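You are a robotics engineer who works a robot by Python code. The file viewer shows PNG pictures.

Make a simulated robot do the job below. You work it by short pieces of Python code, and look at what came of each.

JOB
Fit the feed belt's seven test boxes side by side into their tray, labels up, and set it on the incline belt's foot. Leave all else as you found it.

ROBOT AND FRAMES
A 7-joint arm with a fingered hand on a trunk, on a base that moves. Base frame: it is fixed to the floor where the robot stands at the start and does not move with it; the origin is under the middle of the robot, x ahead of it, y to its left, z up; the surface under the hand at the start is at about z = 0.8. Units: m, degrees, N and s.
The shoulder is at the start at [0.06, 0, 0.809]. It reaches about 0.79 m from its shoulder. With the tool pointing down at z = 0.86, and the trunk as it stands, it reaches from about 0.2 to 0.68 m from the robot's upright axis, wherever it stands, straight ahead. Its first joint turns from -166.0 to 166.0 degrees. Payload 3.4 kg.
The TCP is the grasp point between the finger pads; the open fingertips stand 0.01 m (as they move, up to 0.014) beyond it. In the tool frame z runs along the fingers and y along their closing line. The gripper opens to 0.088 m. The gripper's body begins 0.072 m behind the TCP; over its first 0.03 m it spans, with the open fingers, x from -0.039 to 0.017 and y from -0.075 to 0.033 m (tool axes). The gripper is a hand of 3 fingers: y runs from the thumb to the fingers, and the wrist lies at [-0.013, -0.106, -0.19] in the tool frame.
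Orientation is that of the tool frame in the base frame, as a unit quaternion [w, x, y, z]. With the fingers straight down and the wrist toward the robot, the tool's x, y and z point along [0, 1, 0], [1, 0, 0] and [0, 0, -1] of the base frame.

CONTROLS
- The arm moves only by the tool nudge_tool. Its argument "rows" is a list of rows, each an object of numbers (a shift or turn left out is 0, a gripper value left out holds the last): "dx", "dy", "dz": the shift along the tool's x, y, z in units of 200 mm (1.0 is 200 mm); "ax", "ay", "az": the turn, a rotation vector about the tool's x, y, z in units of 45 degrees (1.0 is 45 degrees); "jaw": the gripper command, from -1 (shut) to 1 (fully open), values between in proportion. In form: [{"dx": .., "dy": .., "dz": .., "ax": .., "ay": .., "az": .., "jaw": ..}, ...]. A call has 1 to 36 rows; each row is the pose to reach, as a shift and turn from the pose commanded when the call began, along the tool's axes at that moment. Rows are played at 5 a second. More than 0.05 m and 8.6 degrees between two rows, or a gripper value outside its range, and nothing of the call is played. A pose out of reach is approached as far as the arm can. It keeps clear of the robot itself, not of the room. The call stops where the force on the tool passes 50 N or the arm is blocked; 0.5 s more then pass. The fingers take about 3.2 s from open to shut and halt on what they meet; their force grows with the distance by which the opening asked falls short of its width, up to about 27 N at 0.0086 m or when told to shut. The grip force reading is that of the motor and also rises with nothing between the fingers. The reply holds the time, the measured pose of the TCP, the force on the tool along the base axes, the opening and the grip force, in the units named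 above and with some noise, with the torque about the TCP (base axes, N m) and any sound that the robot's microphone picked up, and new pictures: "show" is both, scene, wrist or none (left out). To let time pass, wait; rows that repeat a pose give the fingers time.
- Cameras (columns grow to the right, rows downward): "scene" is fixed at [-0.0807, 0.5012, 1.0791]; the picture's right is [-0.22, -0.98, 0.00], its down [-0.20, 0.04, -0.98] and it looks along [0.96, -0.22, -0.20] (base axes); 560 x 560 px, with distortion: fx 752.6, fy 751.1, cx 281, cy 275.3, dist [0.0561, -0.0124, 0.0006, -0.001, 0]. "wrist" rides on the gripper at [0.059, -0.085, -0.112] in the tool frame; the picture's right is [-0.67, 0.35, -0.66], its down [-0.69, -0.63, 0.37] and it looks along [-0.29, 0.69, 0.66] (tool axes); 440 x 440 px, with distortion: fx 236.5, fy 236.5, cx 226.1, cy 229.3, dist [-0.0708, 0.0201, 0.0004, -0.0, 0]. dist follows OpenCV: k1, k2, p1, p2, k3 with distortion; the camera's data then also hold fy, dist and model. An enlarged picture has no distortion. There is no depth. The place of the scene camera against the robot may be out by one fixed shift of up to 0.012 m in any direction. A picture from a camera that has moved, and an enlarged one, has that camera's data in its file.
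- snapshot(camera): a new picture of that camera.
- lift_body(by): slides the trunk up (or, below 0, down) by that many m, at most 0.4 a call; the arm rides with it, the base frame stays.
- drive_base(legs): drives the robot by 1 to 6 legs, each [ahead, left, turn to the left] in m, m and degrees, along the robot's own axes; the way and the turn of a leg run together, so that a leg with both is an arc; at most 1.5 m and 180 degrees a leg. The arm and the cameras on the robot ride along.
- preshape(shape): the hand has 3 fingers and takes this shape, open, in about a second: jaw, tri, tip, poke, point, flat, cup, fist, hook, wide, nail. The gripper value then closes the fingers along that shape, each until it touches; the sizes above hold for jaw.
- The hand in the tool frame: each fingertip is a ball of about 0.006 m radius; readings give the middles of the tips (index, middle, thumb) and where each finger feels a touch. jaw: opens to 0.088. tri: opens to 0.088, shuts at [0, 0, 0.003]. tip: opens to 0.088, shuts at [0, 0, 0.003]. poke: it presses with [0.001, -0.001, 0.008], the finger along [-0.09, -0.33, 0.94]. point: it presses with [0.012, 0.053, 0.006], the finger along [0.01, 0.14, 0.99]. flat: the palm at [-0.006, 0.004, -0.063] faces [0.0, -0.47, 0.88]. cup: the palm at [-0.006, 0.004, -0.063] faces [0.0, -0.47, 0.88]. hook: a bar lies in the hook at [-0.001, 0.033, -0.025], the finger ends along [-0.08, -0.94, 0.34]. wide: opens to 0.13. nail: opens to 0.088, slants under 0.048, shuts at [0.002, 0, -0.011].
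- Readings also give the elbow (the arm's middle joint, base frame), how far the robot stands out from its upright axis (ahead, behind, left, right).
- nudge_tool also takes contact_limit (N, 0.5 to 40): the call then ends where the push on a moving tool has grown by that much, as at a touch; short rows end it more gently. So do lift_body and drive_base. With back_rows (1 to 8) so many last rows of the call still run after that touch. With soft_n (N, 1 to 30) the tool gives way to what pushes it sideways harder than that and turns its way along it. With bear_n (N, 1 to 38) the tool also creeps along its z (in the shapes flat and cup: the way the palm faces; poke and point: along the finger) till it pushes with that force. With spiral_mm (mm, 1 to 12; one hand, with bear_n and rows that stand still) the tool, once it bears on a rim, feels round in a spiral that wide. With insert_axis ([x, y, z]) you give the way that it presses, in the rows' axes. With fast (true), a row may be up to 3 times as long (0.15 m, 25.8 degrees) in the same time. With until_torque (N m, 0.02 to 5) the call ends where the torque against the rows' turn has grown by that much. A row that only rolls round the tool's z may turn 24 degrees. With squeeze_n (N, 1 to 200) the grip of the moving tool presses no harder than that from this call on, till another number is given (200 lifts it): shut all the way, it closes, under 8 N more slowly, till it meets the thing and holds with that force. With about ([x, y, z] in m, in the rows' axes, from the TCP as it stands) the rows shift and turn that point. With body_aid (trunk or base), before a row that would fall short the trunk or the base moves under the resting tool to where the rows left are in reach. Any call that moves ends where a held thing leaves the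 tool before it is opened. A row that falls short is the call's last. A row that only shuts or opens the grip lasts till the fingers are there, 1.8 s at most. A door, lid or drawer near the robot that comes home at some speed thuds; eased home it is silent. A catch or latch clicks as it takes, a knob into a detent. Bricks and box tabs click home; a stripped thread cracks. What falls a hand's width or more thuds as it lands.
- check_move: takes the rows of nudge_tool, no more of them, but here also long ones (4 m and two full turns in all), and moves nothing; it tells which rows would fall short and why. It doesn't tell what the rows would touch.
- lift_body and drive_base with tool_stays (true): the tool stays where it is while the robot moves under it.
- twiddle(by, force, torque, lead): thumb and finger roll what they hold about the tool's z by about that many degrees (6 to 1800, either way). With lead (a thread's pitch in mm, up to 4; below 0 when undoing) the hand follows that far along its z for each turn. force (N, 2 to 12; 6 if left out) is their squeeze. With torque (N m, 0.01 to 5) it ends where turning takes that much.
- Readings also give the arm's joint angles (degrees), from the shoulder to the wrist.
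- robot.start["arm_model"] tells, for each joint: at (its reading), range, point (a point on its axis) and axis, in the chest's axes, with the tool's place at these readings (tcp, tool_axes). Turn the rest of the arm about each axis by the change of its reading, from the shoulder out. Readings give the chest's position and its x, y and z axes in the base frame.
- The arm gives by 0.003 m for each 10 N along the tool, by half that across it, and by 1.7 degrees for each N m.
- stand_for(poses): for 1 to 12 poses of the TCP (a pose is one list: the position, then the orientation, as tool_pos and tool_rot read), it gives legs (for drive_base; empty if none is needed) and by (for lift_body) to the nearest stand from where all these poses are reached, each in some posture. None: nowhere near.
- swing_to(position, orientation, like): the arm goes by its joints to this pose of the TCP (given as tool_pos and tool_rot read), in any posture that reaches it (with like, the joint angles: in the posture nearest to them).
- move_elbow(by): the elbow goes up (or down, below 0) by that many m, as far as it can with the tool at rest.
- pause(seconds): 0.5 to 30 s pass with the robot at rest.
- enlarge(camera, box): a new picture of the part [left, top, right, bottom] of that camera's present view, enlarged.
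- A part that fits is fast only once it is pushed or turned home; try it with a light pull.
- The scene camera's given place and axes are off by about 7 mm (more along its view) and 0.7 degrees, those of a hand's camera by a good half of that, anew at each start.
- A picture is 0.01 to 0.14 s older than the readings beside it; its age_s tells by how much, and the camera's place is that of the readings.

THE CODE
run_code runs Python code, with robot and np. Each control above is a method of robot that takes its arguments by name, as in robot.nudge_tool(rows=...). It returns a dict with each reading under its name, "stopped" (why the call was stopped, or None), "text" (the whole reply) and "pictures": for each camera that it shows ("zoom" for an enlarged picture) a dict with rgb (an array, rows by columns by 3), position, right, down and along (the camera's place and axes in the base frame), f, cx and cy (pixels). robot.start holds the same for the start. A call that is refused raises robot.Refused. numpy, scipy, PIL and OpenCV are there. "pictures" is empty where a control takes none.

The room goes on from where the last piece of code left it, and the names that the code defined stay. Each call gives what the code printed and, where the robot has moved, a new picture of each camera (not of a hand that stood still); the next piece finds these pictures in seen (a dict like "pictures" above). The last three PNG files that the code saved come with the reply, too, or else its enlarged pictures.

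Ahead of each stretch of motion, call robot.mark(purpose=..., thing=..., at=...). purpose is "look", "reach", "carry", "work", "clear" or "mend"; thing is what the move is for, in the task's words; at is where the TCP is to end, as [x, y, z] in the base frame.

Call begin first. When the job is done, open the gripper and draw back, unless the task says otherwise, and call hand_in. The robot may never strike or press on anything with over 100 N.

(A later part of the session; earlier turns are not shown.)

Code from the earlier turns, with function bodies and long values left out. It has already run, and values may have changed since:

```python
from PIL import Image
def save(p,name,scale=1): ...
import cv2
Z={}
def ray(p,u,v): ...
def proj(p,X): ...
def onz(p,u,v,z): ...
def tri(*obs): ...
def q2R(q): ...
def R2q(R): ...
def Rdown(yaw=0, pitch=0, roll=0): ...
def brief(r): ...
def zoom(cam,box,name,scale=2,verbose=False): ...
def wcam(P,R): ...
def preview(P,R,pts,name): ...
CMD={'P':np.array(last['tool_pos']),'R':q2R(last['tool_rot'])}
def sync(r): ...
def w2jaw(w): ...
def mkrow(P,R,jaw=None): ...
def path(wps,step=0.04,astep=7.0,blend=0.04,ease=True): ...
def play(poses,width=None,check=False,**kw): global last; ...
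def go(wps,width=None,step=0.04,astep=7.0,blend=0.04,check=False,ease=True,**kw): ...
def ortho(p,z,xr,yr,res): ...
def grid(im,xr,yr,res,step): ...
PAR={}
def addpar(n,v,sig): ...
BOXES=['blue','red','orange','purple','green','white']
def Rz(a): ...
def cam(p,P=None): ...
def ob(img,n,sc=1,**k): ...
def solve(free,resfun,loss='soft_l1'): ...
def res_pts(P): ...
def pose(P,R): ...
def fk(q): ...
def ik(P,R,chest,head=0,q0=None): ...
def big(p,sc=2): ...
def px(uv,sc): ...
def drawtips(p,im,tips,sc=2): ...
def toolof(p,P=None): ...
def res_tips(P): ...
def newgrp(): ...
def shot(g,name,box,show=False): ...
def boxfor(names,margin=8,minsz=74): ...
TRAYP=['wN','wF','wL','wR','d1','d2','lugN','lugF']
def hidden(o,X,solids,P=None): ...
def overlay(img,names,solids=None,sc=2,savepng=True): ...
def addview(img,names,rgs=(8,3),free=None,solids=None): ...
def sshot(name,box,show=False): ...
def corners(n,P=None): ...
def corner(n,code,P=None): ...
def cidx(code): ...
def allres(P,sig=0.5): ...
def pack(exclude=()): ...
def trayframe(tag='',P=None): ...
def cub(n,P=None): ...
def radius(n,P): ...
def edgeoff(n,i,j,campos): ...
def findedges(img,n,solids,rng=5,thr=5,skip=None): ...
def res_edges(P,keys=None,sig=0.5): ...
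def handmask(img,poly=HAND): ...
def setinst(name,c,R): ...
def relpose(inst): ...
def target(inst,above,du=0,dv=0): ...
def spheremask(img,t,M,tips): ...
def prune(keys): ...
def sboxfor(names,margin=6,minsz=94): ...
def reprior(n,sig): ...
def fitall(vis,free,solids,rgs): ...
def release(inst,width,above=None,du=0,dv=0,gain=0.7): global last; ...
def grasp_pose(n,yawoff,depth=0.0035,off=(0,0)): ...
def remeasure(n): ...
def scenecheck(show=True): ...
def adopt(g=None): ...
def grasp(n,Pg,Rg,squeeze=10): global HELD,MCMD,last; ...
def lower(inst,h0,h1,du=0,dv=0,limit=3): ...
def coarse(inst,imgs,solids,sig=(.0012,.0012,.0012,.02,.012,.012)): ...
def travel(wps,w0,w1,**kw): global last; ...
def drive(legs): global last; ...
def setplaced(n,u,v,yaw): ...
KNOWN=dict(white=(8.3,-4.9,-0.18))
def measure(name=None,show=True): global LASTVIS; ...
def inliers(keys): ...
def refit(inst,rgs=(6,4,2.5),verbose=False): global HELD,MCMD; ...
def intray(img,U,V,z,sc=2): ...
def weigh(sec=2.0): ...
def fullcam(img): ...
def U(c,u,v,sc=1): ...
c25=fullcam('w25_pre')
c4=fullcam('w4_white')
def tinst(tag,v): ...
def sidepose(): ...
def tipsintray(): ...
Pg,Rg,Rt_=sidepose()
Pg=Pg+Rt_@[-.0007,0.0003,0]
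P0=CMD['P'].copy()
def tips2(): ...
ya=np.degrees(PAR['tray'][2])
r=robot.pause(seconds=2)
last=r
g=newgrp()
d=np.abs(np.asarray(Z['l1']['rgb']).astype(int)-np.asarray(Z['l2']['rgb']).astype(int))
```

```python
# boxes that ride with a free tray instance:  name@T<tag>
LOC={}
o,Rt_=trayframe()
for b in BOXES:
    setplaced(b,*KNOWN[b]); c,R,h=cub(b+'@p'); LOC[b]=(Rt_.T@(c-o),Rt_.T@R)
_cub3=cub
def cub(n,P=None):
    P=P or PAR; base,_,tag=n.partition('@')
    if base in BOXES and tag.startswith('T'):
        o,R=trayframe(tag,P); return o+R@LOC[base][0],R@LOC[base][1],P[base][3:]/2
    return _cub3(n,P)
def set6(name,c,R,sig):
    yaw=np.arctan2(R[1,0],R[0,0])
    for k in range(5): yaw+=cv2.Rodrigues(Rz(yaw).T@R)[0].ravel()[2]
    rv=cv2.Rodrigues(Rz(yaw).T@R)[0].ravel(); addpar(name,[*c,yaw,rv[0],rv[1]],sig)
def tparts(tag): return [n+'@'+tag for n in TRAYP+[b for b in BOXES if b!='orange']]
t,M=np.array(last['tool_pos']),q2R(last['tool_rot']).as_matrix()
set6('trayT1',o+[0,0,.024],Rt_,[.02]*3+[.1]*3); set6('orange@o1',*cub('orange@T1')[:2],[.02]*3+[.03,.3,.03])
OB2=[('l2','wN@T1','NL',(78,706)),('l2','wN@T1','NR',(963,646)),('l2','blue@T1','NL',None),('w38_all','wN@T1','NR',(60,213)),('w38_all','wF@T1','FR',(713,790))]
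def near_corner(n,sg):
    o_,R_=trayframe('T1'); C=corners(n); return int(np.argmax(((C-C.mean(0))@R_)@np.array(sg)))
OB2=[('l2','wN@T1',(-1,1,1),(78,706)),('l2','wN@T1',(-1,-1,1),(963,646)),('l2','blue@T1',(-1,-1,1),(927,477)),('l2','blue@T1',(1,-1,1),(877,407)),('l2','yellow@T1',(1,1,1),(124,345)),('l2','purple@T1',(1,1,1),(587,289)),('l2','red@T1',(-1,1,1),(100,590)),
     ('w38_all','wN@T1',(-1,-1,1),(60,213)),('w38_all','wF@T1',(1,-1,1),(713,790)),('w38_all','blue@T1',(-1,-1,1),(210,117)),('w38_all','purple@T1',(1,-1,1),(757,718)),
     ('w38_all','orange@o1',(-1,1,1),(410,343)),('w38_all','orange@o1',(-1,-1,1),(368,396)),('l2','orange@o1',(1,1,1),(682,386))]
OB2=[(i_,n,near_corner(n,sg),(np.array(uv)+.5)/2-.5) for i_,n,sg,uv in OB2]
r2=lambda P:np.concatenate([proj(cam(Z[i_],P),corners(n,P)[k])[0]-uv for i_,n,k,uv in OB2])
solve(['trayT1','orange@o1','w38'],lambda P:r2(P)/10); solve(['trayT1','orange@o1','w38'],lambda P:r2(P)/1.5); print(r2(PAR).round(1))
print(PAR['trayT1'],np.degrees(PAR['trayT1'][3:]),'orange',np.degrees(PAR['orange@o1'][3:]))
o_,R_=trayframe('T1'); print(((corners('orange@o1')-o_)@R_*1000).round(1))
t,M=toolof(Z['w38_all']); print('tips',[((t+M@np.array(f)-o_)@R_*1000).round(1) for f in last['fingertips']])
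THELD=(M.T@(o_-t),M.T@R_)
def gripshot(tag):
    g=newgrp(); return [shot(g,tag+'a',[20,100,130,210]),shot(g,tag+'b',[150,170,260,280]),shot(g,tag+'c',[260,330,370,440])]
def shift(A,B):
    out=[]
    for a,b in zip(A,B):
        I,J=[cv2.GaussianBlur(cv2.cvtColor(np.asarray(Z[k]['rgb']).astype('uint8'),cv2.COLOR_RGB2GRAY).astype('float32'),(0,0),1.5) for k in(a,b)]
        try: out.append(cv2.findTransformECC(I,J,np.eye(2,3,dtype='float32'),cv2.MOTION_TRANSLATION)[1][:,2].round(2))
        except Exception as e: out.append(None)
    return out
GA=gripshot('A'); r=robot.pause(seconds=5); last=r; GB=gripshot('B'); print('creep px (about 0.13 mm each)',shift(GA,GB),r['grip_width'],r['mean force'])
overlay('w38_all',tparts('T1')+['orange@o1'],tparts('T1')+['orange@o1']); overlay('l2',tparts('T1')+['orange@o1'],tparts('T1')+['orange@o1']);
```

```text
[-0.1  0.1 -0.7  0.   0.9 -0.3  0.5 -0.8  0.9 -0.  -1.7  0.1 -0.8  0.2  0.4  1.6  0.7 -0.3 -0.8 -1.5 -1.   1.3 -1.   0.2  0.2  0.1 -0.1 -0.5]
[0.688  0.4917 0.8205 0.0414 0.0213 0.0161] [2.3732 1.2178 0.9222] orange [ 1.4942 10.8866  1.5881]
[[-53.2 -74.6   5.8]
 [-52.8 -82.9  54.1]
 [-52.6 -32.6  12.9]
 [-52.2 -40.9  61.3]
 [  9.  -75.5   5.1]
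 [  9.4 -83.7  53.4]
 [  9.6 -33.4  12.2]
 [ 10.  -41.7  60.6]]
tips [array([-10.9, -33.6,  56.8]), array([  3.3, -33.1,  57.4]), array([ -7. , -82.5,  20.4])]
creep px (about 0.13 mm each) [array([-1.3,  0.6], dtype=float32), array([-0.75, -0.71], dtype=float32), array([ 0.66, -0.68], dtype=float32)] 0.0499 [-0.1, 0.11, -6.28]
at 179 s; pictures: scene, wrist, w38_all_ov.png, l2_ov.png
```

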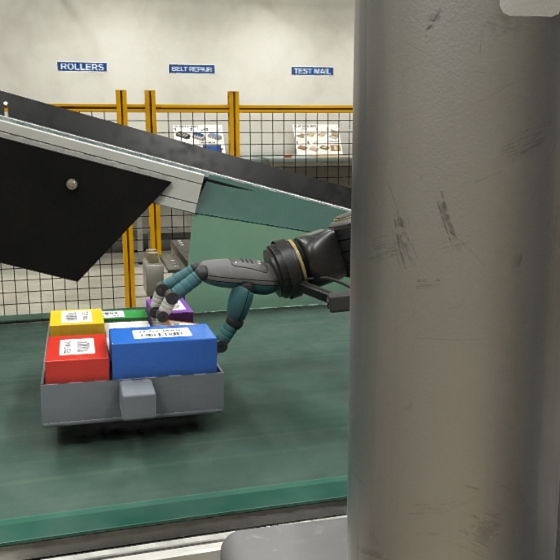

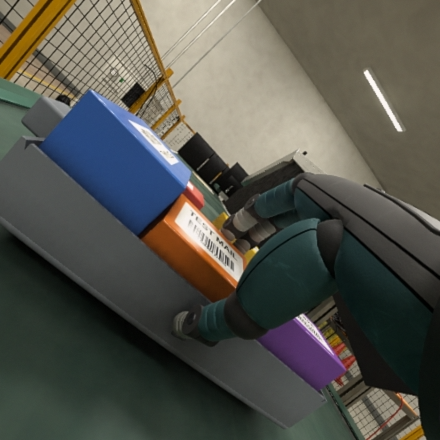

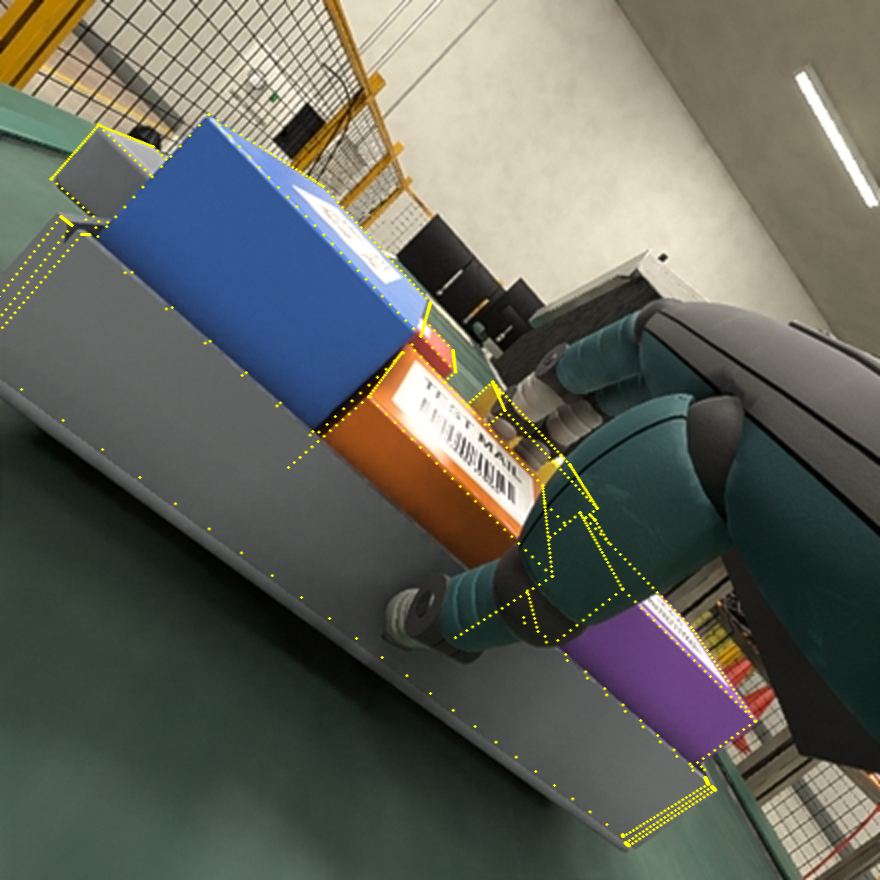

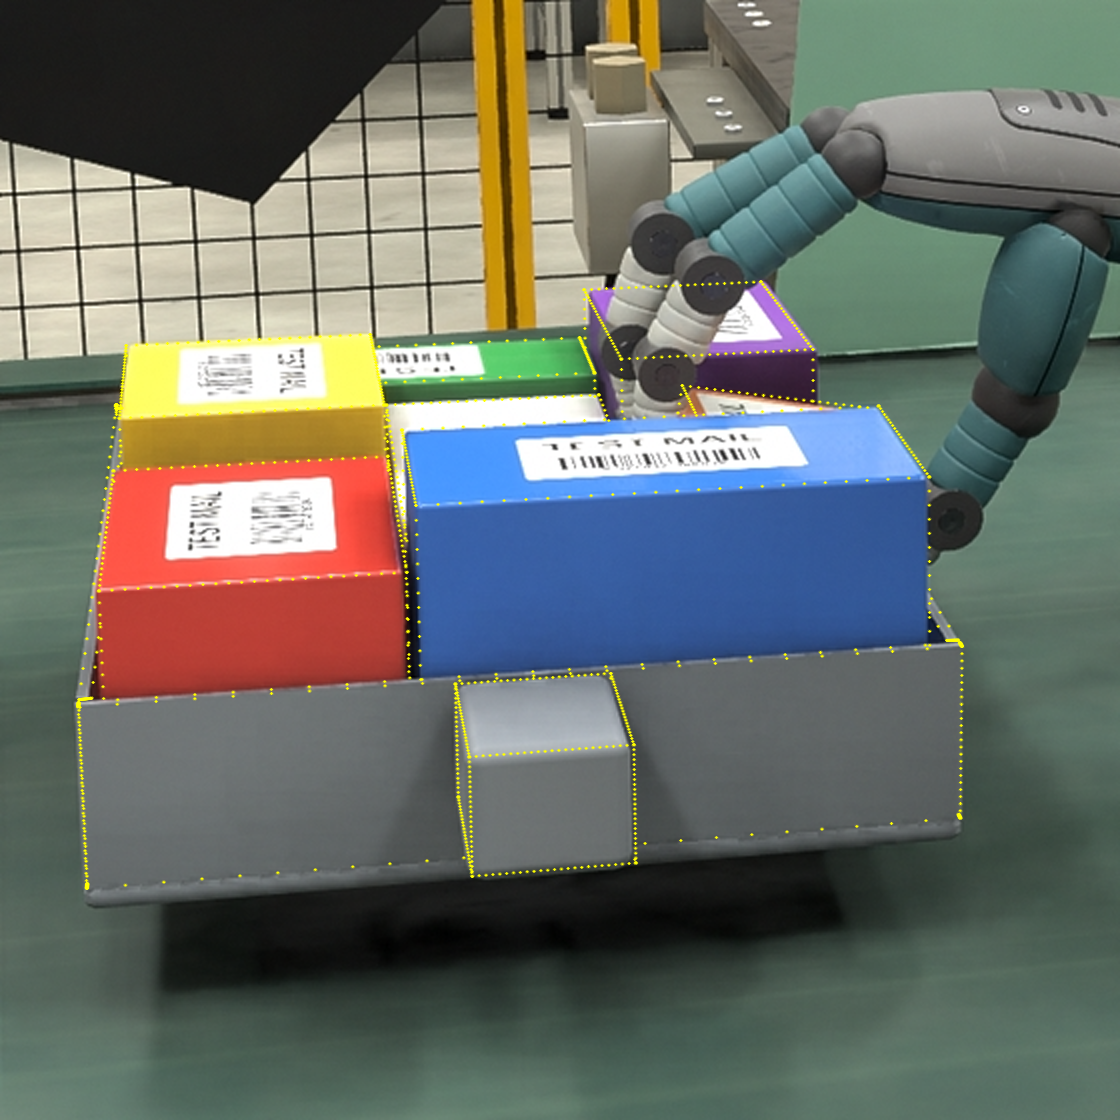

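```python
import inspect
print(last['text'])
print(CMD)
print(THELD)
a=robot.snapshot(camera='scene'); b=robot.snapshot(camera='wrist')
from PIL import Image
Image.fromarray(a['pictures']['scene']['rgb']).save('s_now.png'); Image.fromarray(b['pictures']['wrist']['rgb']).save('w_now.png')
```

```text
clock: 178.6
tool_pos: [0.6822, 0.4335, 0.8628]
tool_rot: [-0.006, -0.014, 0.948, 0.319]
ft_force: [0.5, 0.4, -6.6]
mean force: [-0.1, 0.11, -6.28]
torque: [-0.35, 0.03, -0.02]
grip_width: 0.0499
grasp_force: 26.8
shape: jaw
fingertips: [[0.0047, 0.0248, 0.0026], [-0.0089, 0.0249, 0.0029], [0.001, -0.0362, 0.0036]]
touch: [[0.0043, 0.0233, 0.0012], [-0.0092, 0.022, 0.0027], [-0.0003, -0.0333, 0.0045]]
joint angles: [42.3, 85.6, 74.5, 75.2, -1.9, 58.6, -96.6]
elbow: [0.4259, 0.1082, 1.0219]
trunk travel left (down, up): [-0.483, 0.107]
robot x, y, heading: [0.1505, 0.2594, -0.0]
stands out: [0.594, 0.266, 0.277, 0.267]
chest position: [0.1506, 0.2599, 1.0097]
chest axes: [[1.0, -0.0041, -0.0006], [0.0041, 1.0, -0.0005], [0.0006, 0.0005, 1.0]]
{'P': array([0.683 , 0.4338, 0.8663]), 'R': Rotation.from_matrix(array([[-0.9993, -0.03  , -0.0234],
                            [-0.038 ,  0.7874,  0.6152],
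                            [ 0.    ,  0.6157, -0.788 ]]))}
(array([-0.0048,  0.0187,  0.0686]), array([[-0.9998,  0.0097, -0.0183],
       [-0.0029,  0.8102,  0.586 ],
       [ 0.0206,  0.5859, -0.81  ]]))
at 181 s; pictures: s_now.png, w_now.png
```

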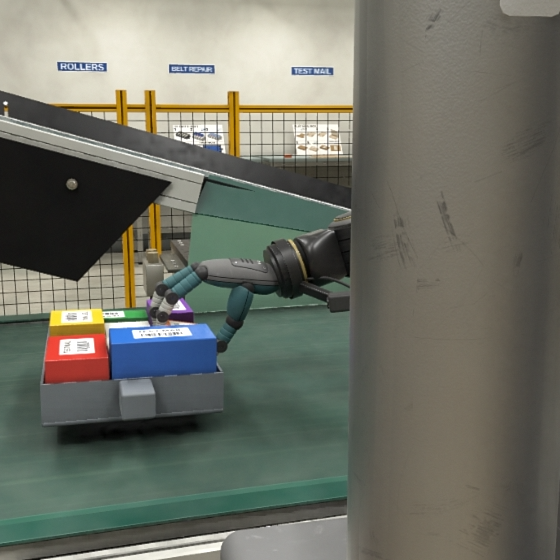

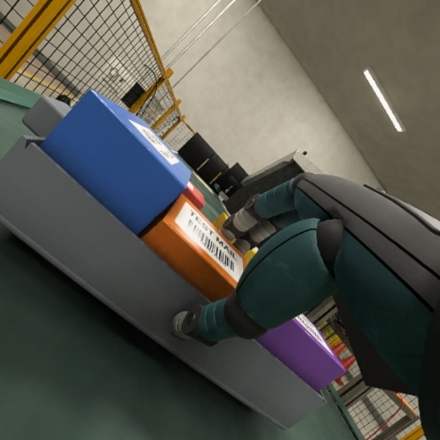

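```python
gs={}
for k,p in Z.items(): gs.setdefault(p.get('grp'),[]).append(k)
for g,ks in gs.items():
    p=Z[ks[0]]
    if p['cam']=='wrist': print(g,len(ks),np.round(p['position'],2),np.round(p['along'],2),ks[:3])
print(ya)
Rc=Rdown(ya+90,-40)
ch=np.array(last['chest position'])
q,e,pts=ik([0.59,0.43,1.04],Rc,ch); print(q,e,pts.round(2)[[3,5]])
for bx,by,h in [(1.0,-0.9,0),(0.95,-0.88,0),(1.05,-0.9,15)]:
    print(bx,by,h,*[x if i<2 else x.round(2)[[3,5]] for i,x in enumerate(ik([1.285,-0.28,0.87],Rdown(92,-53),np.array([bx,by,1.01]),h,q))])
go([([0.683,0.4338,0.93],Rdown(ya+90,-39)),([0.59,0.43,1.04],Rc)],step=0.016,check=True)
```

```text
w0 5 [0.33 0.28 1.07] [ 0.69 -0.28 -0.66] ['w_tray', 'w_boxes', 'w_right']
w1 3 [0.33 0.28 1.27] [ 0.69 -0.29 -0.66] ['w1_tray', 'w1_boxes', 'w1_right']
w2 10 [ 0.39 -0.09  1.24] [ 0.48 -0.57 -0.66] ['w2_pile', 'w2_boxes', 'w2_foot']
w3 4 [ 0.54 -0.19  1.24] [ 0.48 -0.57 -0.66] ['w3_white', 'w3_green', 'w3_foot']
w4 1 [ 0.85 -0.23  0.99] [-0.18 -0.7  -0.69] ['w4_white']
w5 6 [0.58 0.02 1.13] [ 0.18  0.7  -0.69] ['w5_yellow', 'w5_left', 'w5_far']
w6 6 [0.58 0.37 1.13] [ 0.18  0.7  -0.69] ['w6_yellow', 'w6_held', 'w6_tN']
w7 2 [0.65 0.4  1.  ] [ 0.19  0.7  -0.69] ['w7_held', 'w7_tray']
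w8 2 [0.65 0.4  0.96] [ 0.2   0.69 -0.7 ] ['w8_held', 'w8_tray']
w9 1 [0.64 0.31 0.99] [ 0.7  -0.27 -0.66] ['w9_pre']
w11 2 [0.58 0.49 1.01] [ 0.7  -0.26 -0.66] ['w11_held', 'w11_tray']
w12 5 [0.58 0.49 1.01] [ 0.7  -0.26 -0.66] ['w12_held', 'w12_tray', 'w12_a']
w13 2 [0.58 0.5  0.96] [ 0.7  -0.27 -0.66] ['w13_held', 'w13_tray']
w14 2 [0.58 0.5  0.96] [ 0.7  -0.27 -0.66] ['w14_held', 'w14_tray']
w15 1 [ 0.45 -0.26  1.03] [ 0.7  -0.26 -0.66] ['w15_pre']
w17 2 [0.69 0.58 1.01] [ 0.7  -0.26 -0.66] ['w17_held', 'w17_tray']
w18 5 [0.69 0.58 1.01] [ 0.7  -0.26 -0.66] ['w18_held', 'w18_tray', 'w18_qa']
w19 5 [0.69 0.58 1.01] [ 0.7  -0.26 -0.66] ['w19_held', 'w19_tray', 'w19_qa']
w20 5 [0.69 0.57 0.96] [ 0.71 -0.26 -0.66] ['w20_held', 'w20_tray', 'w20_qa']
w21 1 [0.47 0.58 1.  ] [ 0.26  0.7  -0.66] ['w21_pre']
w22 5 [0.64 0.59 1.02] [ 0.7  -0.27 -0.66] ['w22_held', 'w22_tray', 'w22_qa']
w23 6 [0.63 0.6  1.02] [ 0.7  -0.27 -0.66] ['w23_held', 'w23_tray', 'w23_qa']
w24 5 [0.63 0.6  0.97] [ 0.71 -0.27 -0.66] ['w24_held', 'w24_tray', 'w24_qa']
w25 1 [ 0.6  -0.02  1.  ] [-0.29 -0.7  -0.66] ['w25_pre']
w26 5 [0.68 0.5  1.03] [ 0.7  -0.26 -0.66] ['w26_held', 'w26_tray', 'w26_qa']
w27 5 [0.68 0.5  0.97] [ 0.7  -0.27 -0.66] ['w27_held', 'w27_tray', 'w27_qa']
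w28 1 [0.67 0.23 1.  ] [ 0.27  0.71 -0.66] ['w28_pre']
w29 5 [0.56 0.45 1.01] [ 0.26  0.7  -0.66] ['w29_held', 'w29_tray', 'w29_qa']
w30 5 [0.56 0.45 0.97] [ 0.26  0.71 -0.66] ['w30_held', 'w30_tray', 'w30_qa']
w31 1 [0.51 0.23 1.01] [ 0.26  0.7  -0.66] ['w31_pre']
w32 5 [0.52 0.52 1.04] [ 0.7  -0.26 -0.66] ['w32_held', 'w32_tray', 'w32_qa']
w33 5 [0.52 0.52 0.98] [ 0.7  -0.27 -0.66] ['w33_held', 'w33_tray', 'w33_qa']
w34 4 [0.48 0.4  0.97] [ 0.35  0.7  -0.62] ['w34_tray', 'w34_qa', 'w34_qb']
w35 4 [0.63 0.29 0.92] [ 0.25  0.96 -0.14] ['w35_tray', 'w35_qa', 'w35_qb']
w36 5 [0.63 0.3  0.88] [ 0.25  0.96 -0.14] ['w36_tray', 'w36_qa', 'w36_qb']
w37 1 [0.63 0.3  0.88] [ 0.25  0.96 -0.14] ['w37_tips']
w38 1 [0.63 0.3  0.9 ] [ 0.25  0.96 -0.11] ['w38_all']
w39 3 [0.63 0.3  0.9 ] [ 0.25  0.96 -0.11] ['w39_Aa', 'w39_Ab', 'w39_Ac']
w40 3 [0.63 0.3  0.9 ] [ 0.25  0.96 -0.11] ['w40_Ba', 'w40_Bb', 'w40_Bc']
2.180284187954079
[ 63.8  68.8  94.3 101.9   5.7  54.3 -80.9] 0.0 [[0.35 0.06 1.11]
 [0.61 0.23 1.12]]
1.0 -0.9 0 [-14.7 112.6  94.8  78.5 -13.4  -0.2 -99.8] 0.01 [[ 1.29 -0.81  0.91]
 [ 1.31 -0.49  0.9 ]]
0.95 -0.88 0 [ -11.   110.5   94.1   74.1   -7.6    7.6 -103.4] 0.01 [[ 1.24 -0.8   0.92]
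 [ 1.31 -0.49  0.9 ]]
1.05 -0.9 15 [  4.  113.   90.4  90.9 -18.4  -9.7 -94.7] 0.01 [[ 1.34 -0.81  0.91]
 [ 1.31 -0.49  0.9 ]]
every row is in reach
fingertips at the last pose, as now bent (base frame): [[0.584, 0.451, 1.053], [0.598, 0.452, 1.053], [0.591, 0.405, 1.014]]
at 183 s; pictures: scene, wrist
```

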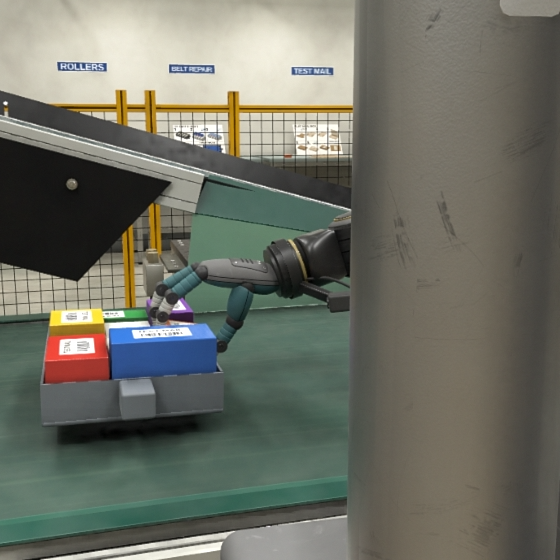

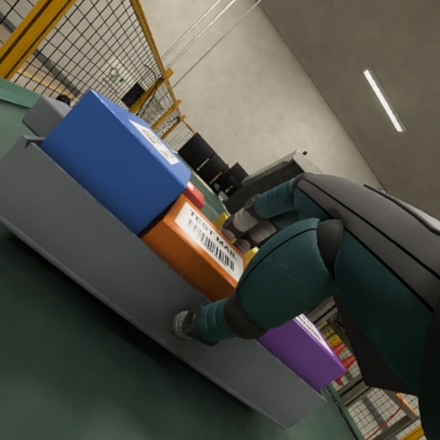

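```python
robot.mark(purpose='carry',thing='tray with the seven boxes',at=[1.285,-0.27,0.87])
Rc=Rdown(ya+90,-39.5)
r=go([([0.683,0.4338,0.92],Rdown(ya+90,-38.5)),([0.59,0.43,1.04],Rc)],step=0.016,blend=0.05); brief(r); print(r['touch'],r['fingertips'])
GC=gripshot('C'); print(shift(GB,GC))
```

```text
stopped None; clock 186.9; tool_pos [0.5917, 0.4305, 1.0376]; tool_rot [-0.005, -0.016, 0.943, 0.332]; ft_force [-0.6, 0.0, -6.6]; torque [-0.33, -0.02, 0.02]; grip_width 0.0497; grasp_force 27.2; joint angles [63.6, 66.0, 92.8, 101.6, 8.2, 54.6, -82.6]; elbow [0.3475, 0.0635, 1.117]; robot x, y, heading [0.1505, 0.2594, -0.0]; chest position [0.1503, 0.2598, 1.0097]; stands out [0.505, 0.266, 0.277, 0.272]; 
[[0.0052, 0.023, 0.0007], [-0.0093, 0.0217, 0.0016], [-0.0002, -0.0332, 0.0049]] [[0.0047, 0.0248, 0.0026], [-0.0089, 0.0249, 0.0029], [0.001, -0.0362, 0.0036]]
[array([ 3.67, -3.21], dtype=float32), array([-0.3 ,  0.98], dtype=float32), array([-25.59, -24.37], dtype=float32)]
at 187 s; pictures: scene, wrist, 370_zoom.png, 371_zoom.png, 372_zoom.png
```

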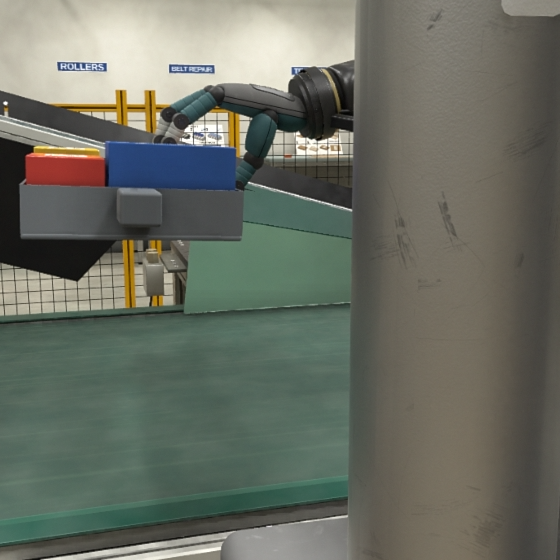

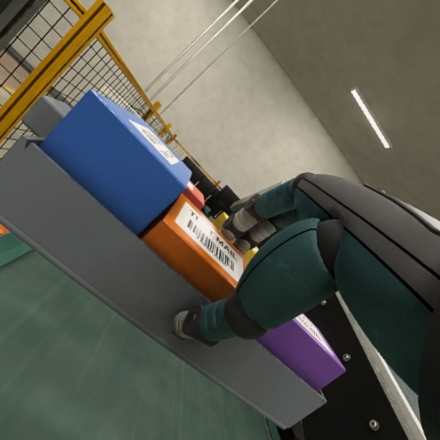

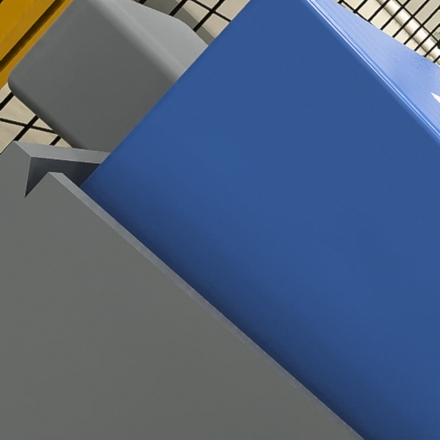

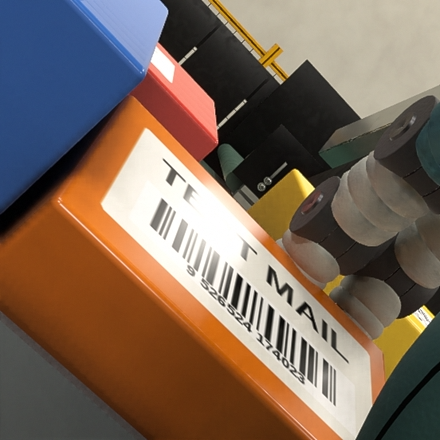

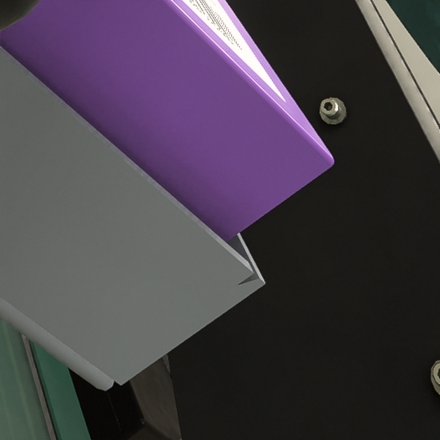

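```python
def tshift(a,b,box):
    I,J=[cv2.GaussianBlur(cv2.cvtColor(np.asarray(Z[k]['rgb']).astype('uint8'),cv2.COLOR_RGB2GRAY).astype('float32'),(0,0),1.2) for k in(a,b)]
    gm=lambda A: np.sqrt(np.hypot(cv2.Sobel(A,cv2.CV_32F,1,0),cv2.Sobel(A,cv2.CV_32F,0,1)))
    I,J=gm(I),gm(J); l,t,r_,b_=box; m=25
    L,T=max(l-m,0),max(t-m,0)
    res=cv2.matchTemplate(J[T:b_+m,L:r_+m],I[t:b_,l:r_],cv2.TM_CCOEFF_NORMED); _,v,_,(x,y)=cv2.minMaxLoc(res)
    return (x+L-l,y+T-t,round(v,2))
def slip(A,B): return [tshift(A[0],B[0],(20,150,110,215)),tshift(A[1],B[1],(150,200,340,410)),tshift(A[2],B[2],(190,215,255,295))]
print(slip(GA,GB),slip(GB,GC))
im=np.vstack([np.hstack([np.asarray(Z[k]['rgb']).astype('uint8') for k in G]) for G in (GB,GC)])
Image.fromarray(im).save('cmp.png')
```

```text
[(-4, 1, 0.98), (-1, -1, 0.98), (-1, -6, 0.97)] [(2, -4, 0.98), (0, 0, 0.91), (1, 1, 0.92)]
at 187 s; pictures: cmp.png
```

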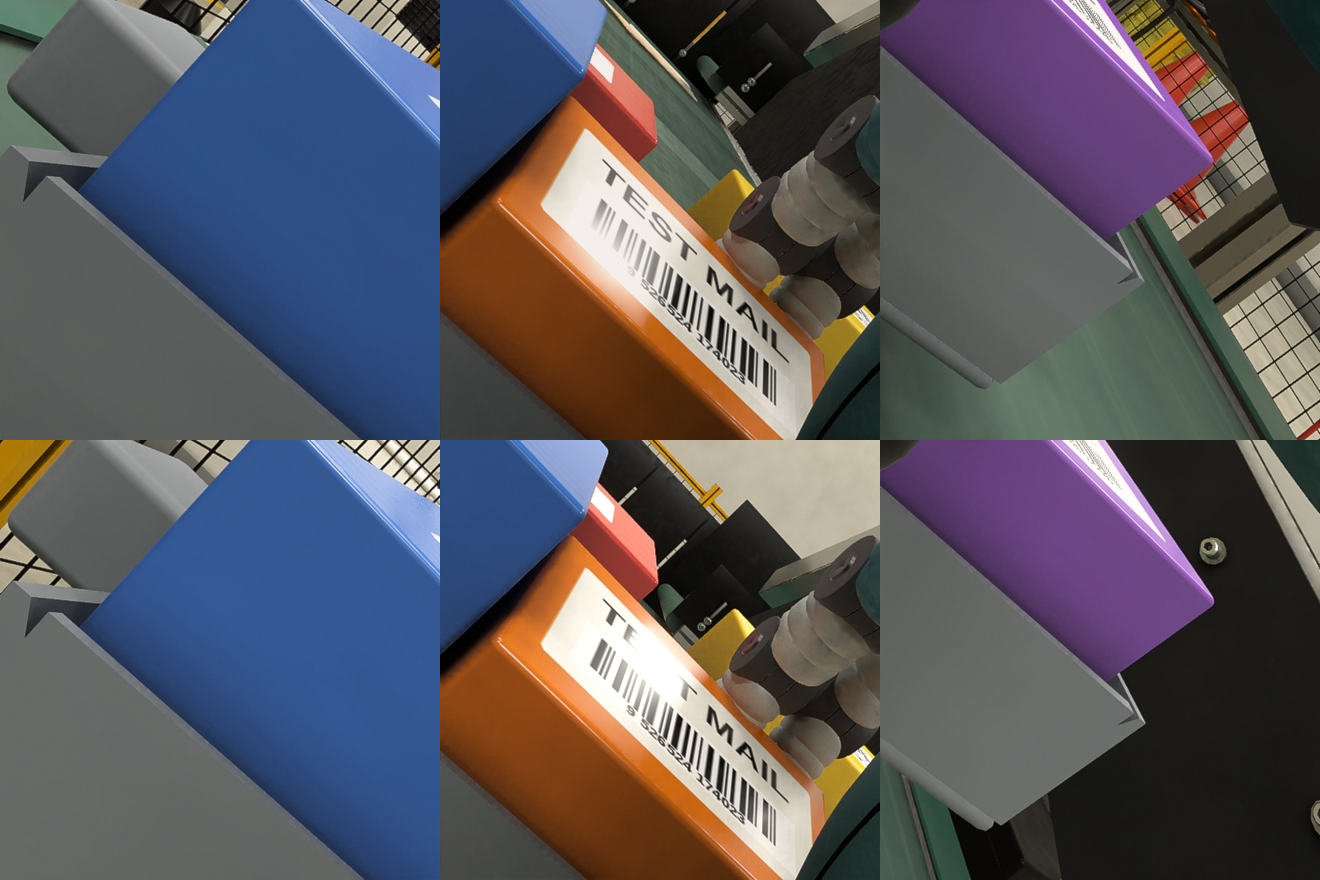

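```python
def Vm(t):
    if abs(t)<1e-6: return np.eye(2)
    return np.array([[np.sin(t),-(1-np.cos(t))],[1-np.cos(t),np.sin(t)]])/t
def R2(t): return np.array([[np.cos(t),-np.sin(t)],[np.sin(t),np.cos(t)]])
def legto(s,g):
    t=np.radians(g[2]-s[2]); d=R2(np.radians(s[2])).T@(np.array(g[:2])-s[:2]); v=np.linalg.solve(Vm(t),d)
    return [round(float(v[0]),4),round(float(v[1]),4),round(float(g[2]-s[2]),2)]
def legsto(s,gs):
    out=[]
    for g in gs: out.append(legto(s,g)); s=g
    return out
def rect(x0,x1,y0,y1,n=15):
    a=np.linspace(0,1,n); return np.vstack([np.c_[x0+(x1-x0)*a,np.full(n,y)] for y in(y0,y1)]+[np.c_[np.full(n,x),y0+(y1-y0)*a] for x in(x0,x1)])
def dbox(P,b): return np.hypot(np.maximum(0,np.maximum(b[0]-P[:,0],P[:,0]-b[1])),np.maximum(0,np.maximum(b[2]-P[:,1],P[:,1]-b[3]))).min()
OB={'postR':(0.23,0.315,-0.48,-0.40),'postL':(0.2,0.28,0.58,0.67),'belt':(0.45,1.5,-0.5,2),'card':(-1,-0.62,-1.15,-0.65),'cab':(1.68,2,-0.85,-0.68),'plate':(0.15,0.4,-0.56,-0.32)}
BASE=rect(-0.266,0.25,-0.27,0.277); TR=np.vstack([rect(0.33,0.56,0.148,0.312),rect(0.29,0.60,0.21,0.25),rect(0.4,0.51,-0.08,0.15),rect(0.13,0.27,-0.27,-0.13)])
def simul(s,legs):
    s=np.array(s,float)
    for L in legs:
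        m={}
        for u in np.linspace(0,1,41):
            t=np.radians(L[2])*u; h=np.radians(s[2]); p=s[:2]+R2(h)@Vm(t)@np.array(L[:2])*u
            for nm,F,obs in(('base',BASE,OB),('tray',TR,['postR','postL','cab'])):
                W=F@R2(h+t).T+p
                for o in obs: m[nm+'-'+o]=min(m.get(nm+'-'+o,9),dbox(W,OB[o]))
        s=np.r_[p,s[2]+L[2]]; print(L,s.round(3),{k:round(float(v),3) for k,v in m.items() if v<0.2})
s0=last['robot x, y, heading']
G=[(0.0,0.24,0),(-0.19,0.22,-45),(-0.21,0.08,-90),(-0.21,-0.58,-90),(0.17,-0.96,0),(0.9,-0.9,0)]
simul(s0,legsto(s0,G))
```

```text
[-0.1505, -0.0194, 0.0] [0.   0.24 0.  ] {'base-postL': 0.044, 'base-belt': 0.05, 'tray-postL': 0.057}
[-0.1723, -0.0936, -45.0] [ -0.19   0.22 -45.  ] {'base-postL': 0.063, 'base-belt': 0.196, 'tray-postL': 0.057}
[0.1249, -0.0739, -45.0] [ -0.21   0.08 -90.  ] {'base-plate': 0.171, 'tray-postR': 0.024}
[0.66, -0.0, 0.0] [ -0.21  -0.58 -90.  ] {'base-postR': 0.163, 'base-card': 0.14, 'base-plate': 0.083, 'tray-postR': 0.128}
[0.5969, 0.0, 90.0] [ 0.17 -0.96  0.  ] {'base-postR': 0.163, 'base-belt': 0.185, 'base-card': 0.091, 'base-plate': 0.083}
[0.73, 0.06, 0.0] [ 0.9 -0.9  0. ] {'base-postR': 0.169, 'base-belt': 0.123, 'base-plate': 0.082, 'tray-cab': 0.18}
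at 187 s; pictures: none, as the robot has not moved
```

```python
G=[(0.0,0.21,0),(-0.18,0.19,-45),(-0.25,0.18,-90),(-0.21,-0.58,-90),(0.17,-0.96,0),(0.9,-0.9,0)]
LG=legsto(s0,G); simul(s0,LG)
r=drive(LG[:2]); print(r['touch'])
GD=gripshot('D'); print(slip(GC,GD))
Image.fromarray(np.vstack([np.hstack([np.asarray(Z[k]['rgb']).astype('uint8') for k in G_]) for G_ in (GC,GD)])).save('cmp.png')
```

```text
[-0.1505, -0.0494, 0.0] [0.   0.21 0.  ] {'base-postL': 0.044, 'base-belt': 0.05, 'tray-postL': 0.077}
[-0.1628, -0.0896, -45.0] [ -0.18   0.19 -45.  ] {'base-postL': 0.093, 'base-belt': 0.193, 'base-plate': 0.183, 'tray-postR': 0.2, 'tray-postL': 0.077}
[-0.018, -0.0703, -45.0] [ -0.25   0.18 -90.  ] {'tray-postR': 0.085}
[0.76, 0.04, 0.0] [ -0.21  -0.58 -90.  ] {'base-postR': 0.163, 'base-card': 0.13, 'base-plate': 0.083, 'tray-postR': 0.15}
[0.5969, 0.0, 90.0] [ 0.17 -0.96  0.  ] {'base-postR': 0.163, 'base-belt': 0.185, 'base-card': 0.091, 'base-plate': 0.083}
[0.73, 0.06, 0.0] [ 0.9 -0.9  0. ] {'base-postR': 0.169, 'base-belt': 0.123, 'base-plate': 0.082, 'tray-cab': 0.18}
stopped None; clock 197.3; tool_pos [0.2523, 0.0054, 1.0383]; tool_rot [0.12, 0.341, 0.879, 0.31]; ft_force [1.3, 1.0, -5.9]; torque [-0.29, 0.22, 0.01]; grip_width 0.0486; grasp_force 26.7; joint angles [63.6, 66.0, 92.8, 101.6, 8.2, 54.6, -82.6]; elbow [-0.1812, -0.0847, 1.1184]; robot x, y, heading [-0.1832, 0.19, -44.6]; chest position [-0.1815, 0.1919, 1.0095]; stands out [0.505, 0.279, 0.277, 0.272]; 
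[[0.0059, 0.022, 0.0013], [-0.0093, 0.0219, 0.0022], [0.0001, -0.0334, 0.0056]]
[(0, 1, 0.97), (-1, -1, 0.89), (-8, 0, 0.89)]
at 198 s; pictures: scene, wrist, cmp.png
```

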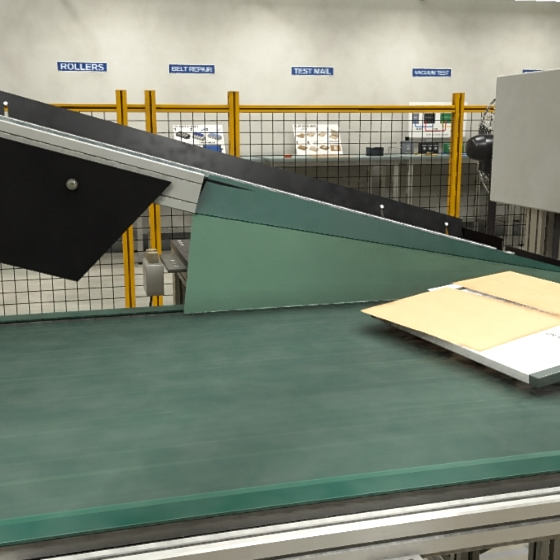

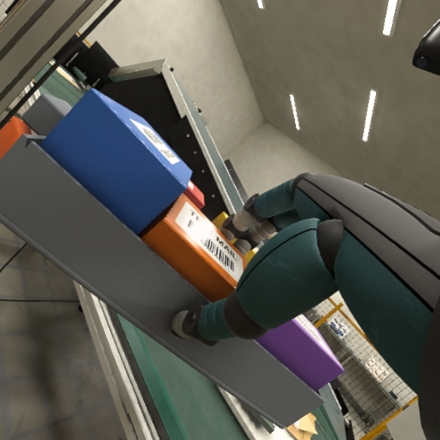

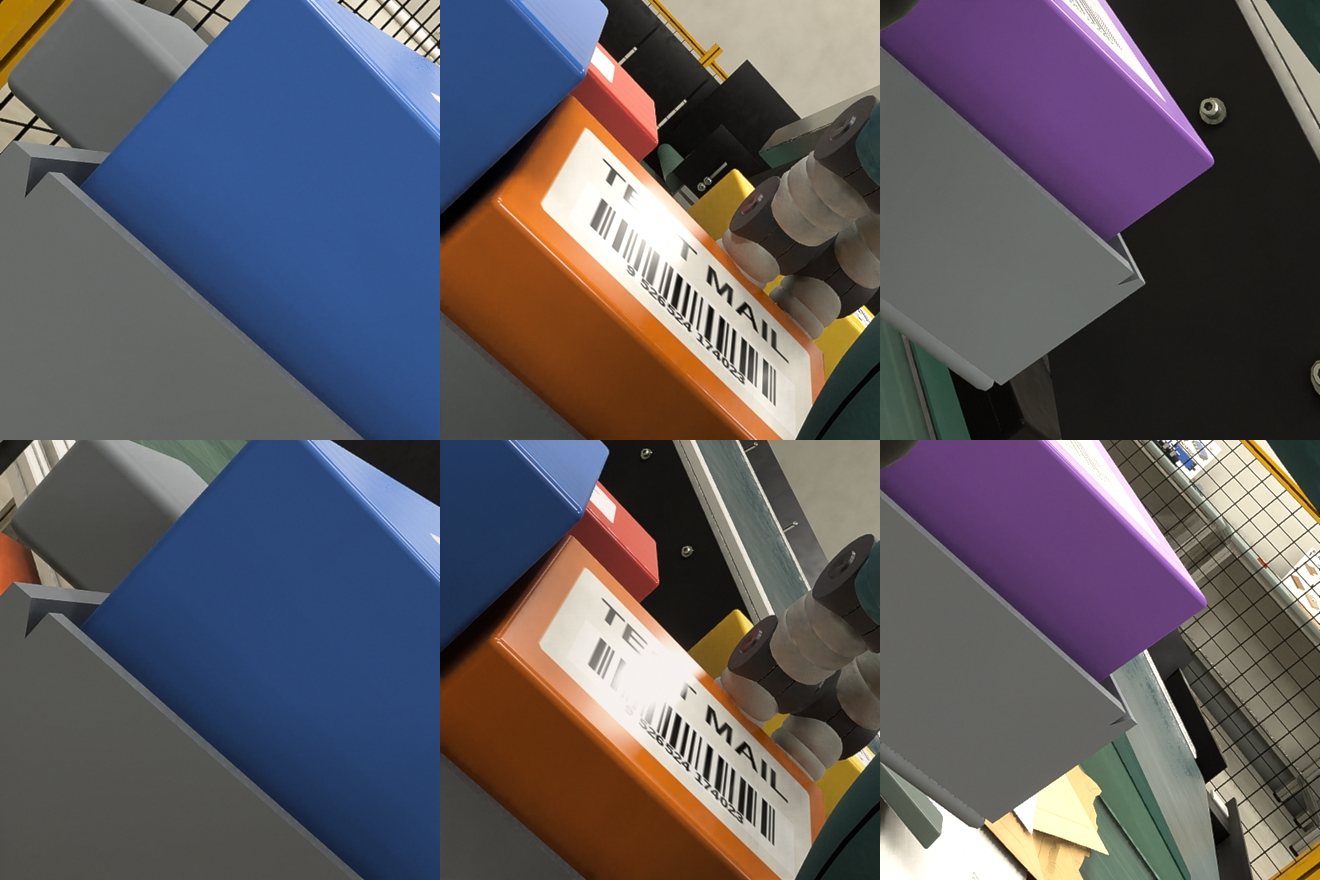

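```python
s0=last['robot x, y, heading']
LG=legsto(s0,G[2:5]); simul(s0,LG)
r=drive(LG); print(r['touch'])
GE=gripshot('E'); print(slip(GD,GE),slip(GC,GE))
Image.fromarray(np.vstack([np.hstack([np.asarray(Z[k]['rgb']).astype('uint8') for k in G_]) for G_ in (GC,GE)])).save('cmp.png')
```

```text
[-0.017, -0.0672, -45.4] [ -0.25   0.18 -90.  ] {'tray-postR': 0.086}
[0.76, 0.04, 0.0] [ -0.21  -0.58 -90.  ] {'base-postR': 0.163, 'base-card': 0.13, 'base-plate': 0.083, 'tray-postR': 0.15}
[0.5969, 0.0, 90.0] [ 0.17 -0.96  0.  ] {'base-postR': 0.163, 'base-belt': 0.185, 'base-card': 0.091, 'base-plate': 0.083}
stopped stopped in leg 3: the robot was blocked (the scanner: something stands in the base's way); the commanded pose is now the measured one; clock 214.2; tool_pos [-0.0156, -1.0576, 1.0336]; tool_rot [0.208, 0.626, 0.713, 0.237]; ft_force [0.7, -0.2, -7.0]; torque [-0.02, 0.35, 0.02]; grip_width 0.0497; grasp_force 26.8; joint angles [63.2, 64.7, 92.3, 101.6, 7.5, 54.6, -81.9]; elbow [-0.404, -0.8509, 1.1214]; robot x, y, heading [-0.2282, -0.6347, -84.6]; chest position [-0.2278, -0.6351, 1.0111]; stands out [0.505, 0.267, 0.277, 0.28]; 
Traceback (most recent call last):
  File "code78", line 3, in <module>
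    r=drive(LG); print(r['touch'])
  File "code41", line 14, in drive
    if r['stopped']: raise RuntimeError(r['text'])
                     ^^^^^^^^^^^^^^^^^^^^^^^^^^^^^
RuntimeError: clock: 214.2
tool_pos: [-0.0156, -1.0576, 1.0336]
tool_rot: [0.208, 0.626, 0.713, 0.237]
ft_force: [0.7, -0.2, -7.0]
torque: [-0.02, 0.35, 0.02]
grip_width: 0.0497
grasp_force: 26.8
shape: jaw
fingertips: [[0.0047, 0.0248, 0.0026], [-0.0089, 0.0249, 0.0029], [-0.0005, -0.0368, 0.002]]
touch: [[0.0045, 0.0236, 0.002], [-0.0085, 0.0224, 0.002], [-0.0001, -0.0333, 0.0038]]
joint angles: [63.2, 64.7, 92.3, 101.6, 7.5, 54.6, -81.9]
elbow: [-0.404, -0.8509, 1.1214]
trunk travel left (down, up): [-0.483, 0.107]
robot x, y, heading: [-0.2282, -0.6347, -84.6]
stands out: [0.505, 0.267, 0.277, 0.28]
chest position: [-0.2278, -0.6351, 1.0111]
chest axes: [[0.0921, -0.9957, -0.0002], [0.9957, 0.0921, -0.0005], [0.0005, -0.0002, 1.0]]
stops so far: 1
stopped in leg 3: the robot was blocked (the scanner: something stands in the base's way); the commanded pose is now the measured one
at 214 s; pictures: scene, wrist
```

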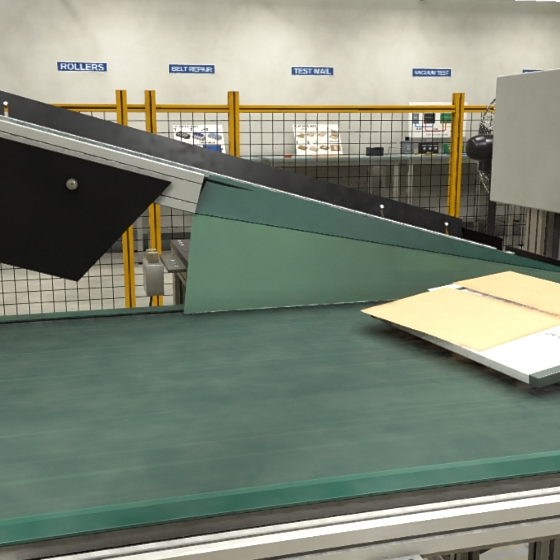

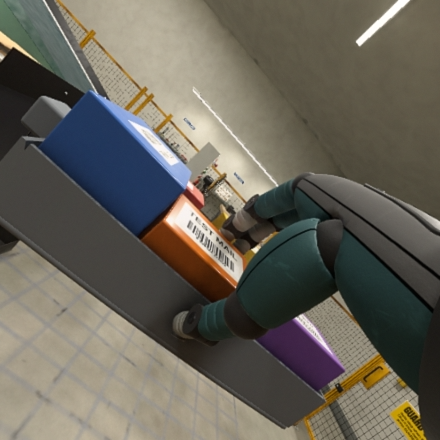

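```python
GE=gripshot('E'); print(slip(GD,GE),slip(GC,GE))
print([k for k,p in Z.items() if p['cam']=='wrist' and abs(p['f']-236.5)<1])
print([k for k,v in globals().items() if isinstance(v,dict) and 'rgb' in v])
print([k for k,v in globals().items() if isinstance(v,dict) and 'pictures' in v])
import os; print(sorted(os.listdir('.'))[-400:])
print([k for k in Z if k.startswith(('w2_','w3_','w4','w25'))])
```

```text
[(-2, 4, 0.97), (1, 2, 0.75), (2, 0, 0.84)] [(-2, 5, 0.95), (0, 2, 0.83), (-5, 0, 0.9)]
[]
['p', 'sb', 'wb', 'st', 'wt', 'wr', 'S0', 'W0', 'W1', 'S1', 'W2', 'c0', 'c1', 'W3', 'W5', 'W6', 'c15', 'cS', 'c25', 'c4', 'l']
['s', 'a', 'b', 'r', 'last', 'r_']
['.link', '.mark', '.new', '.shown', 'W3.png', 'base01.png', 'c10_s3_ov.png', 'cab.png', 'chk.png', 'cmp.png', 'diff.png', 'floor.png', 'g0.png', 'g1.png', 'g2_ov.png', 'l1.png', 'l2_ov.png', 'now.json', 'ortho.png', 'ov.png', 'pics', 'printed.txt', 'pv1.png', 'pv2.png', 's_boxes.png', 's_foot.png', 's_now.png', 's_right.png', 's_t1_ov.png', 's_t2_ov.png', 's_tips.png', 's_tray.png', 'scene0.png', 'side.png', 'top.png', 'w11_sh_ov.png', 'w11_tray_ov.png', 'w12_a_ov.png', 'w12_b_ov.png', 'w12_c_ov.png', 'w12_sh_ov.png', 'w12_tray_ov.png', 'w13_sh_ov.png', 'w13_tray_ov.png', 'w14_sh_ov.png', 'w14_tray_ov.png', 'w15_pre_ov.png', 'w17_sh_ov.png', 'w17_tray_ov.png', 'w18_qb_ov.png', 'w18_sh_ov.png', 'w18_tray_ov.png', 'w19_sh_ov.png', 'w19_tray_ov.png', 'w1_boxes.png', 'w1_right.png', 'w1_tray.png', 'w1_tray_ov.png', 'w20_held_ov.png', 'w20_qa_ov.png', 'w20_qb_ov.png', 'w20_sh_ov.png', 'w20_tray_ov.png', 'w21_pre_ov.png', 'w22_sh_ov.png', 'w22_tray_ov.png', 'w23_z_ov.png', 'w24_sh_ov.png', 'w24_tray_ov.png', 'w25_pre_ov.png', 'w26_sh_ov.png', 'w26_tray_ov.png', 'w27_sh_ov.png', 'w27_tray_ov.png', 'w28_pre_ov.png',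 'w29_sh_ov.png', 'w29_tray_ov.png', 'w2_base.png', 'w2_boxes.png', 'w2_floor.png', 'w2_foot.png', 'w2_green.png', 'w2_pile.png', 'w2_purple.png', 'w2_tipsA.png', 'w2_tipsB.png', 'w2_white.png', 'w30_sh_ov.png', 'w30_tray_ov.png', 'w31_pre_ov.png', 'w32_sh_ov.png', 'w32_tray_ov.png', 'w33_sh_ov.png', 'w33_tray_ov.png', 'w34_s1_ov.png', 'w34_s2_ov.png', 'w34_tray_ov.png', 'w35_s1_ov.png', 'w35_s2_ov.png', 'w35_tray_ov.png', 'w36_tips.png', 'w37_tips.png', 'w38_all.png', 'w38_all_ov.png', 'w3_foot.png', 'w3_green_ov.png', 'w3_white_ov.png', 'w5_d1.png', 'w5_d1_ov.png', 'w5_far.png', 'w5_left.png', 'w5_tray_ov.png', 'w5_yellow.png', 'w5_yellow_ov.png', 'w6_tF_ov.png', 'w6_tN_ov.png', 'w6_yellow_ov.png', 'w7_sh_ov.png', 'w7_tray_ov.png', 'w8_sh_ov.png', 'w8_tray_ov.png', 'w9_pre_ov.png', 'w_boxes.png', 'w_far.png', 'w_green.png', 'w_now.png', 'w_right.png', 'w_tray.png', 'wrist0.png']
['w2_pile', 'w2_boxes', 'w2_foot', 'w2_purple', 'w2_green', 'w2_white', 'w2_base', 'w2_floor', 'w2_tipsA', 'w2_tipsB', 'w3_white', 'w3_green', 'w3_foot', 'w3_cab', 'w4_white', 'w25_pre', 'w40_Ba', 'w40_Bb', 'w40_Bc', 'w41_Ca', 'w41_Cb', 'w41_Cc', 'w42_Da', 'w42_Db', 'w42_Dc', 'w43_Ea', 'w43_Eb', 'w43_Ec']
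at 217 s; pictures: 381_zoom.png, 382_zoom.png, 383_zoom.png
```

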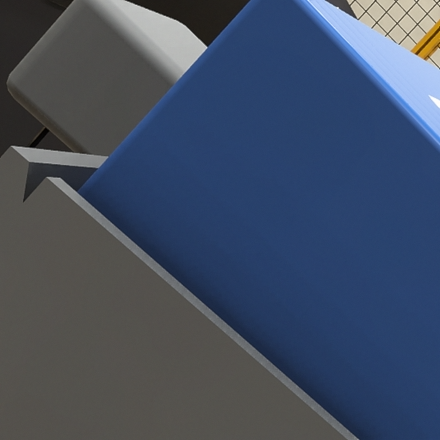

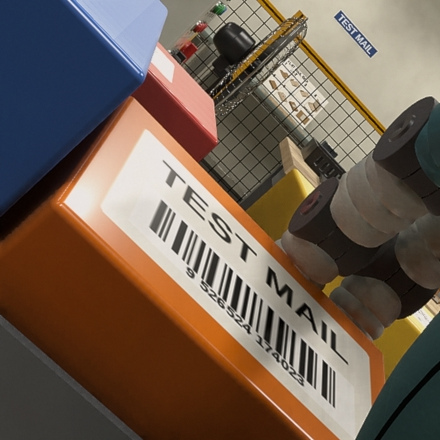

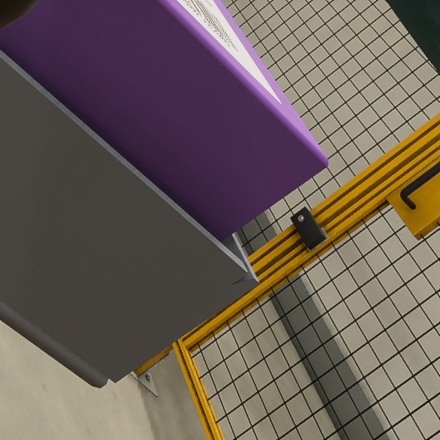

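```python
cw=dict(seen['wrist']); cw['cam']='wrist'; cw=cam(cw); CW1=cw
s0=last['robot x, y, heading']
Bw=rect(-0.266,0.25,-0.27,0.277,30)@R2(np.radians(s0[2])).T+s0[:2]
ims=[]
for nm,p in (('c4',c4),('c25',c25)):
    print(nm,np.asarray(p['rgb']).shape,p['f'],np.round(p['position'],2))
    im=cv2.resize(np.asarray(p['rgb']).astype('uint8'),None,fx=2.5,fy=2.5,interpolation=cv2.INTER_CUBIC)
    for z,c in((0,(255,0,0)),(0.3,(0,255,0))):
        for u,v in proj(p,np.c_[Bw,np.full(len(Bw),z)])*2.5: cv2.circle(im,(int(u),int(v)),1,c,-1)
    Image.fromarray(im).save(nm+'_b.png')
Image.fromarray(cv2.resize(np.asarray(cw['rgb']).astype('uint8'),None,fx=2.5,fy=2.5,interpolation=cv2.INTER_CUBIC)).save('cw.png')
```

```text
c4 (440, 440, 3) 236.5 [ 0.84 -0.23  0.99]
c25 (440, 440, 3) 236.5 [ 0.59 -0.02  1.  ]
at 217 s; pictures: c4_b.png, c25_b.png, cw.png
```

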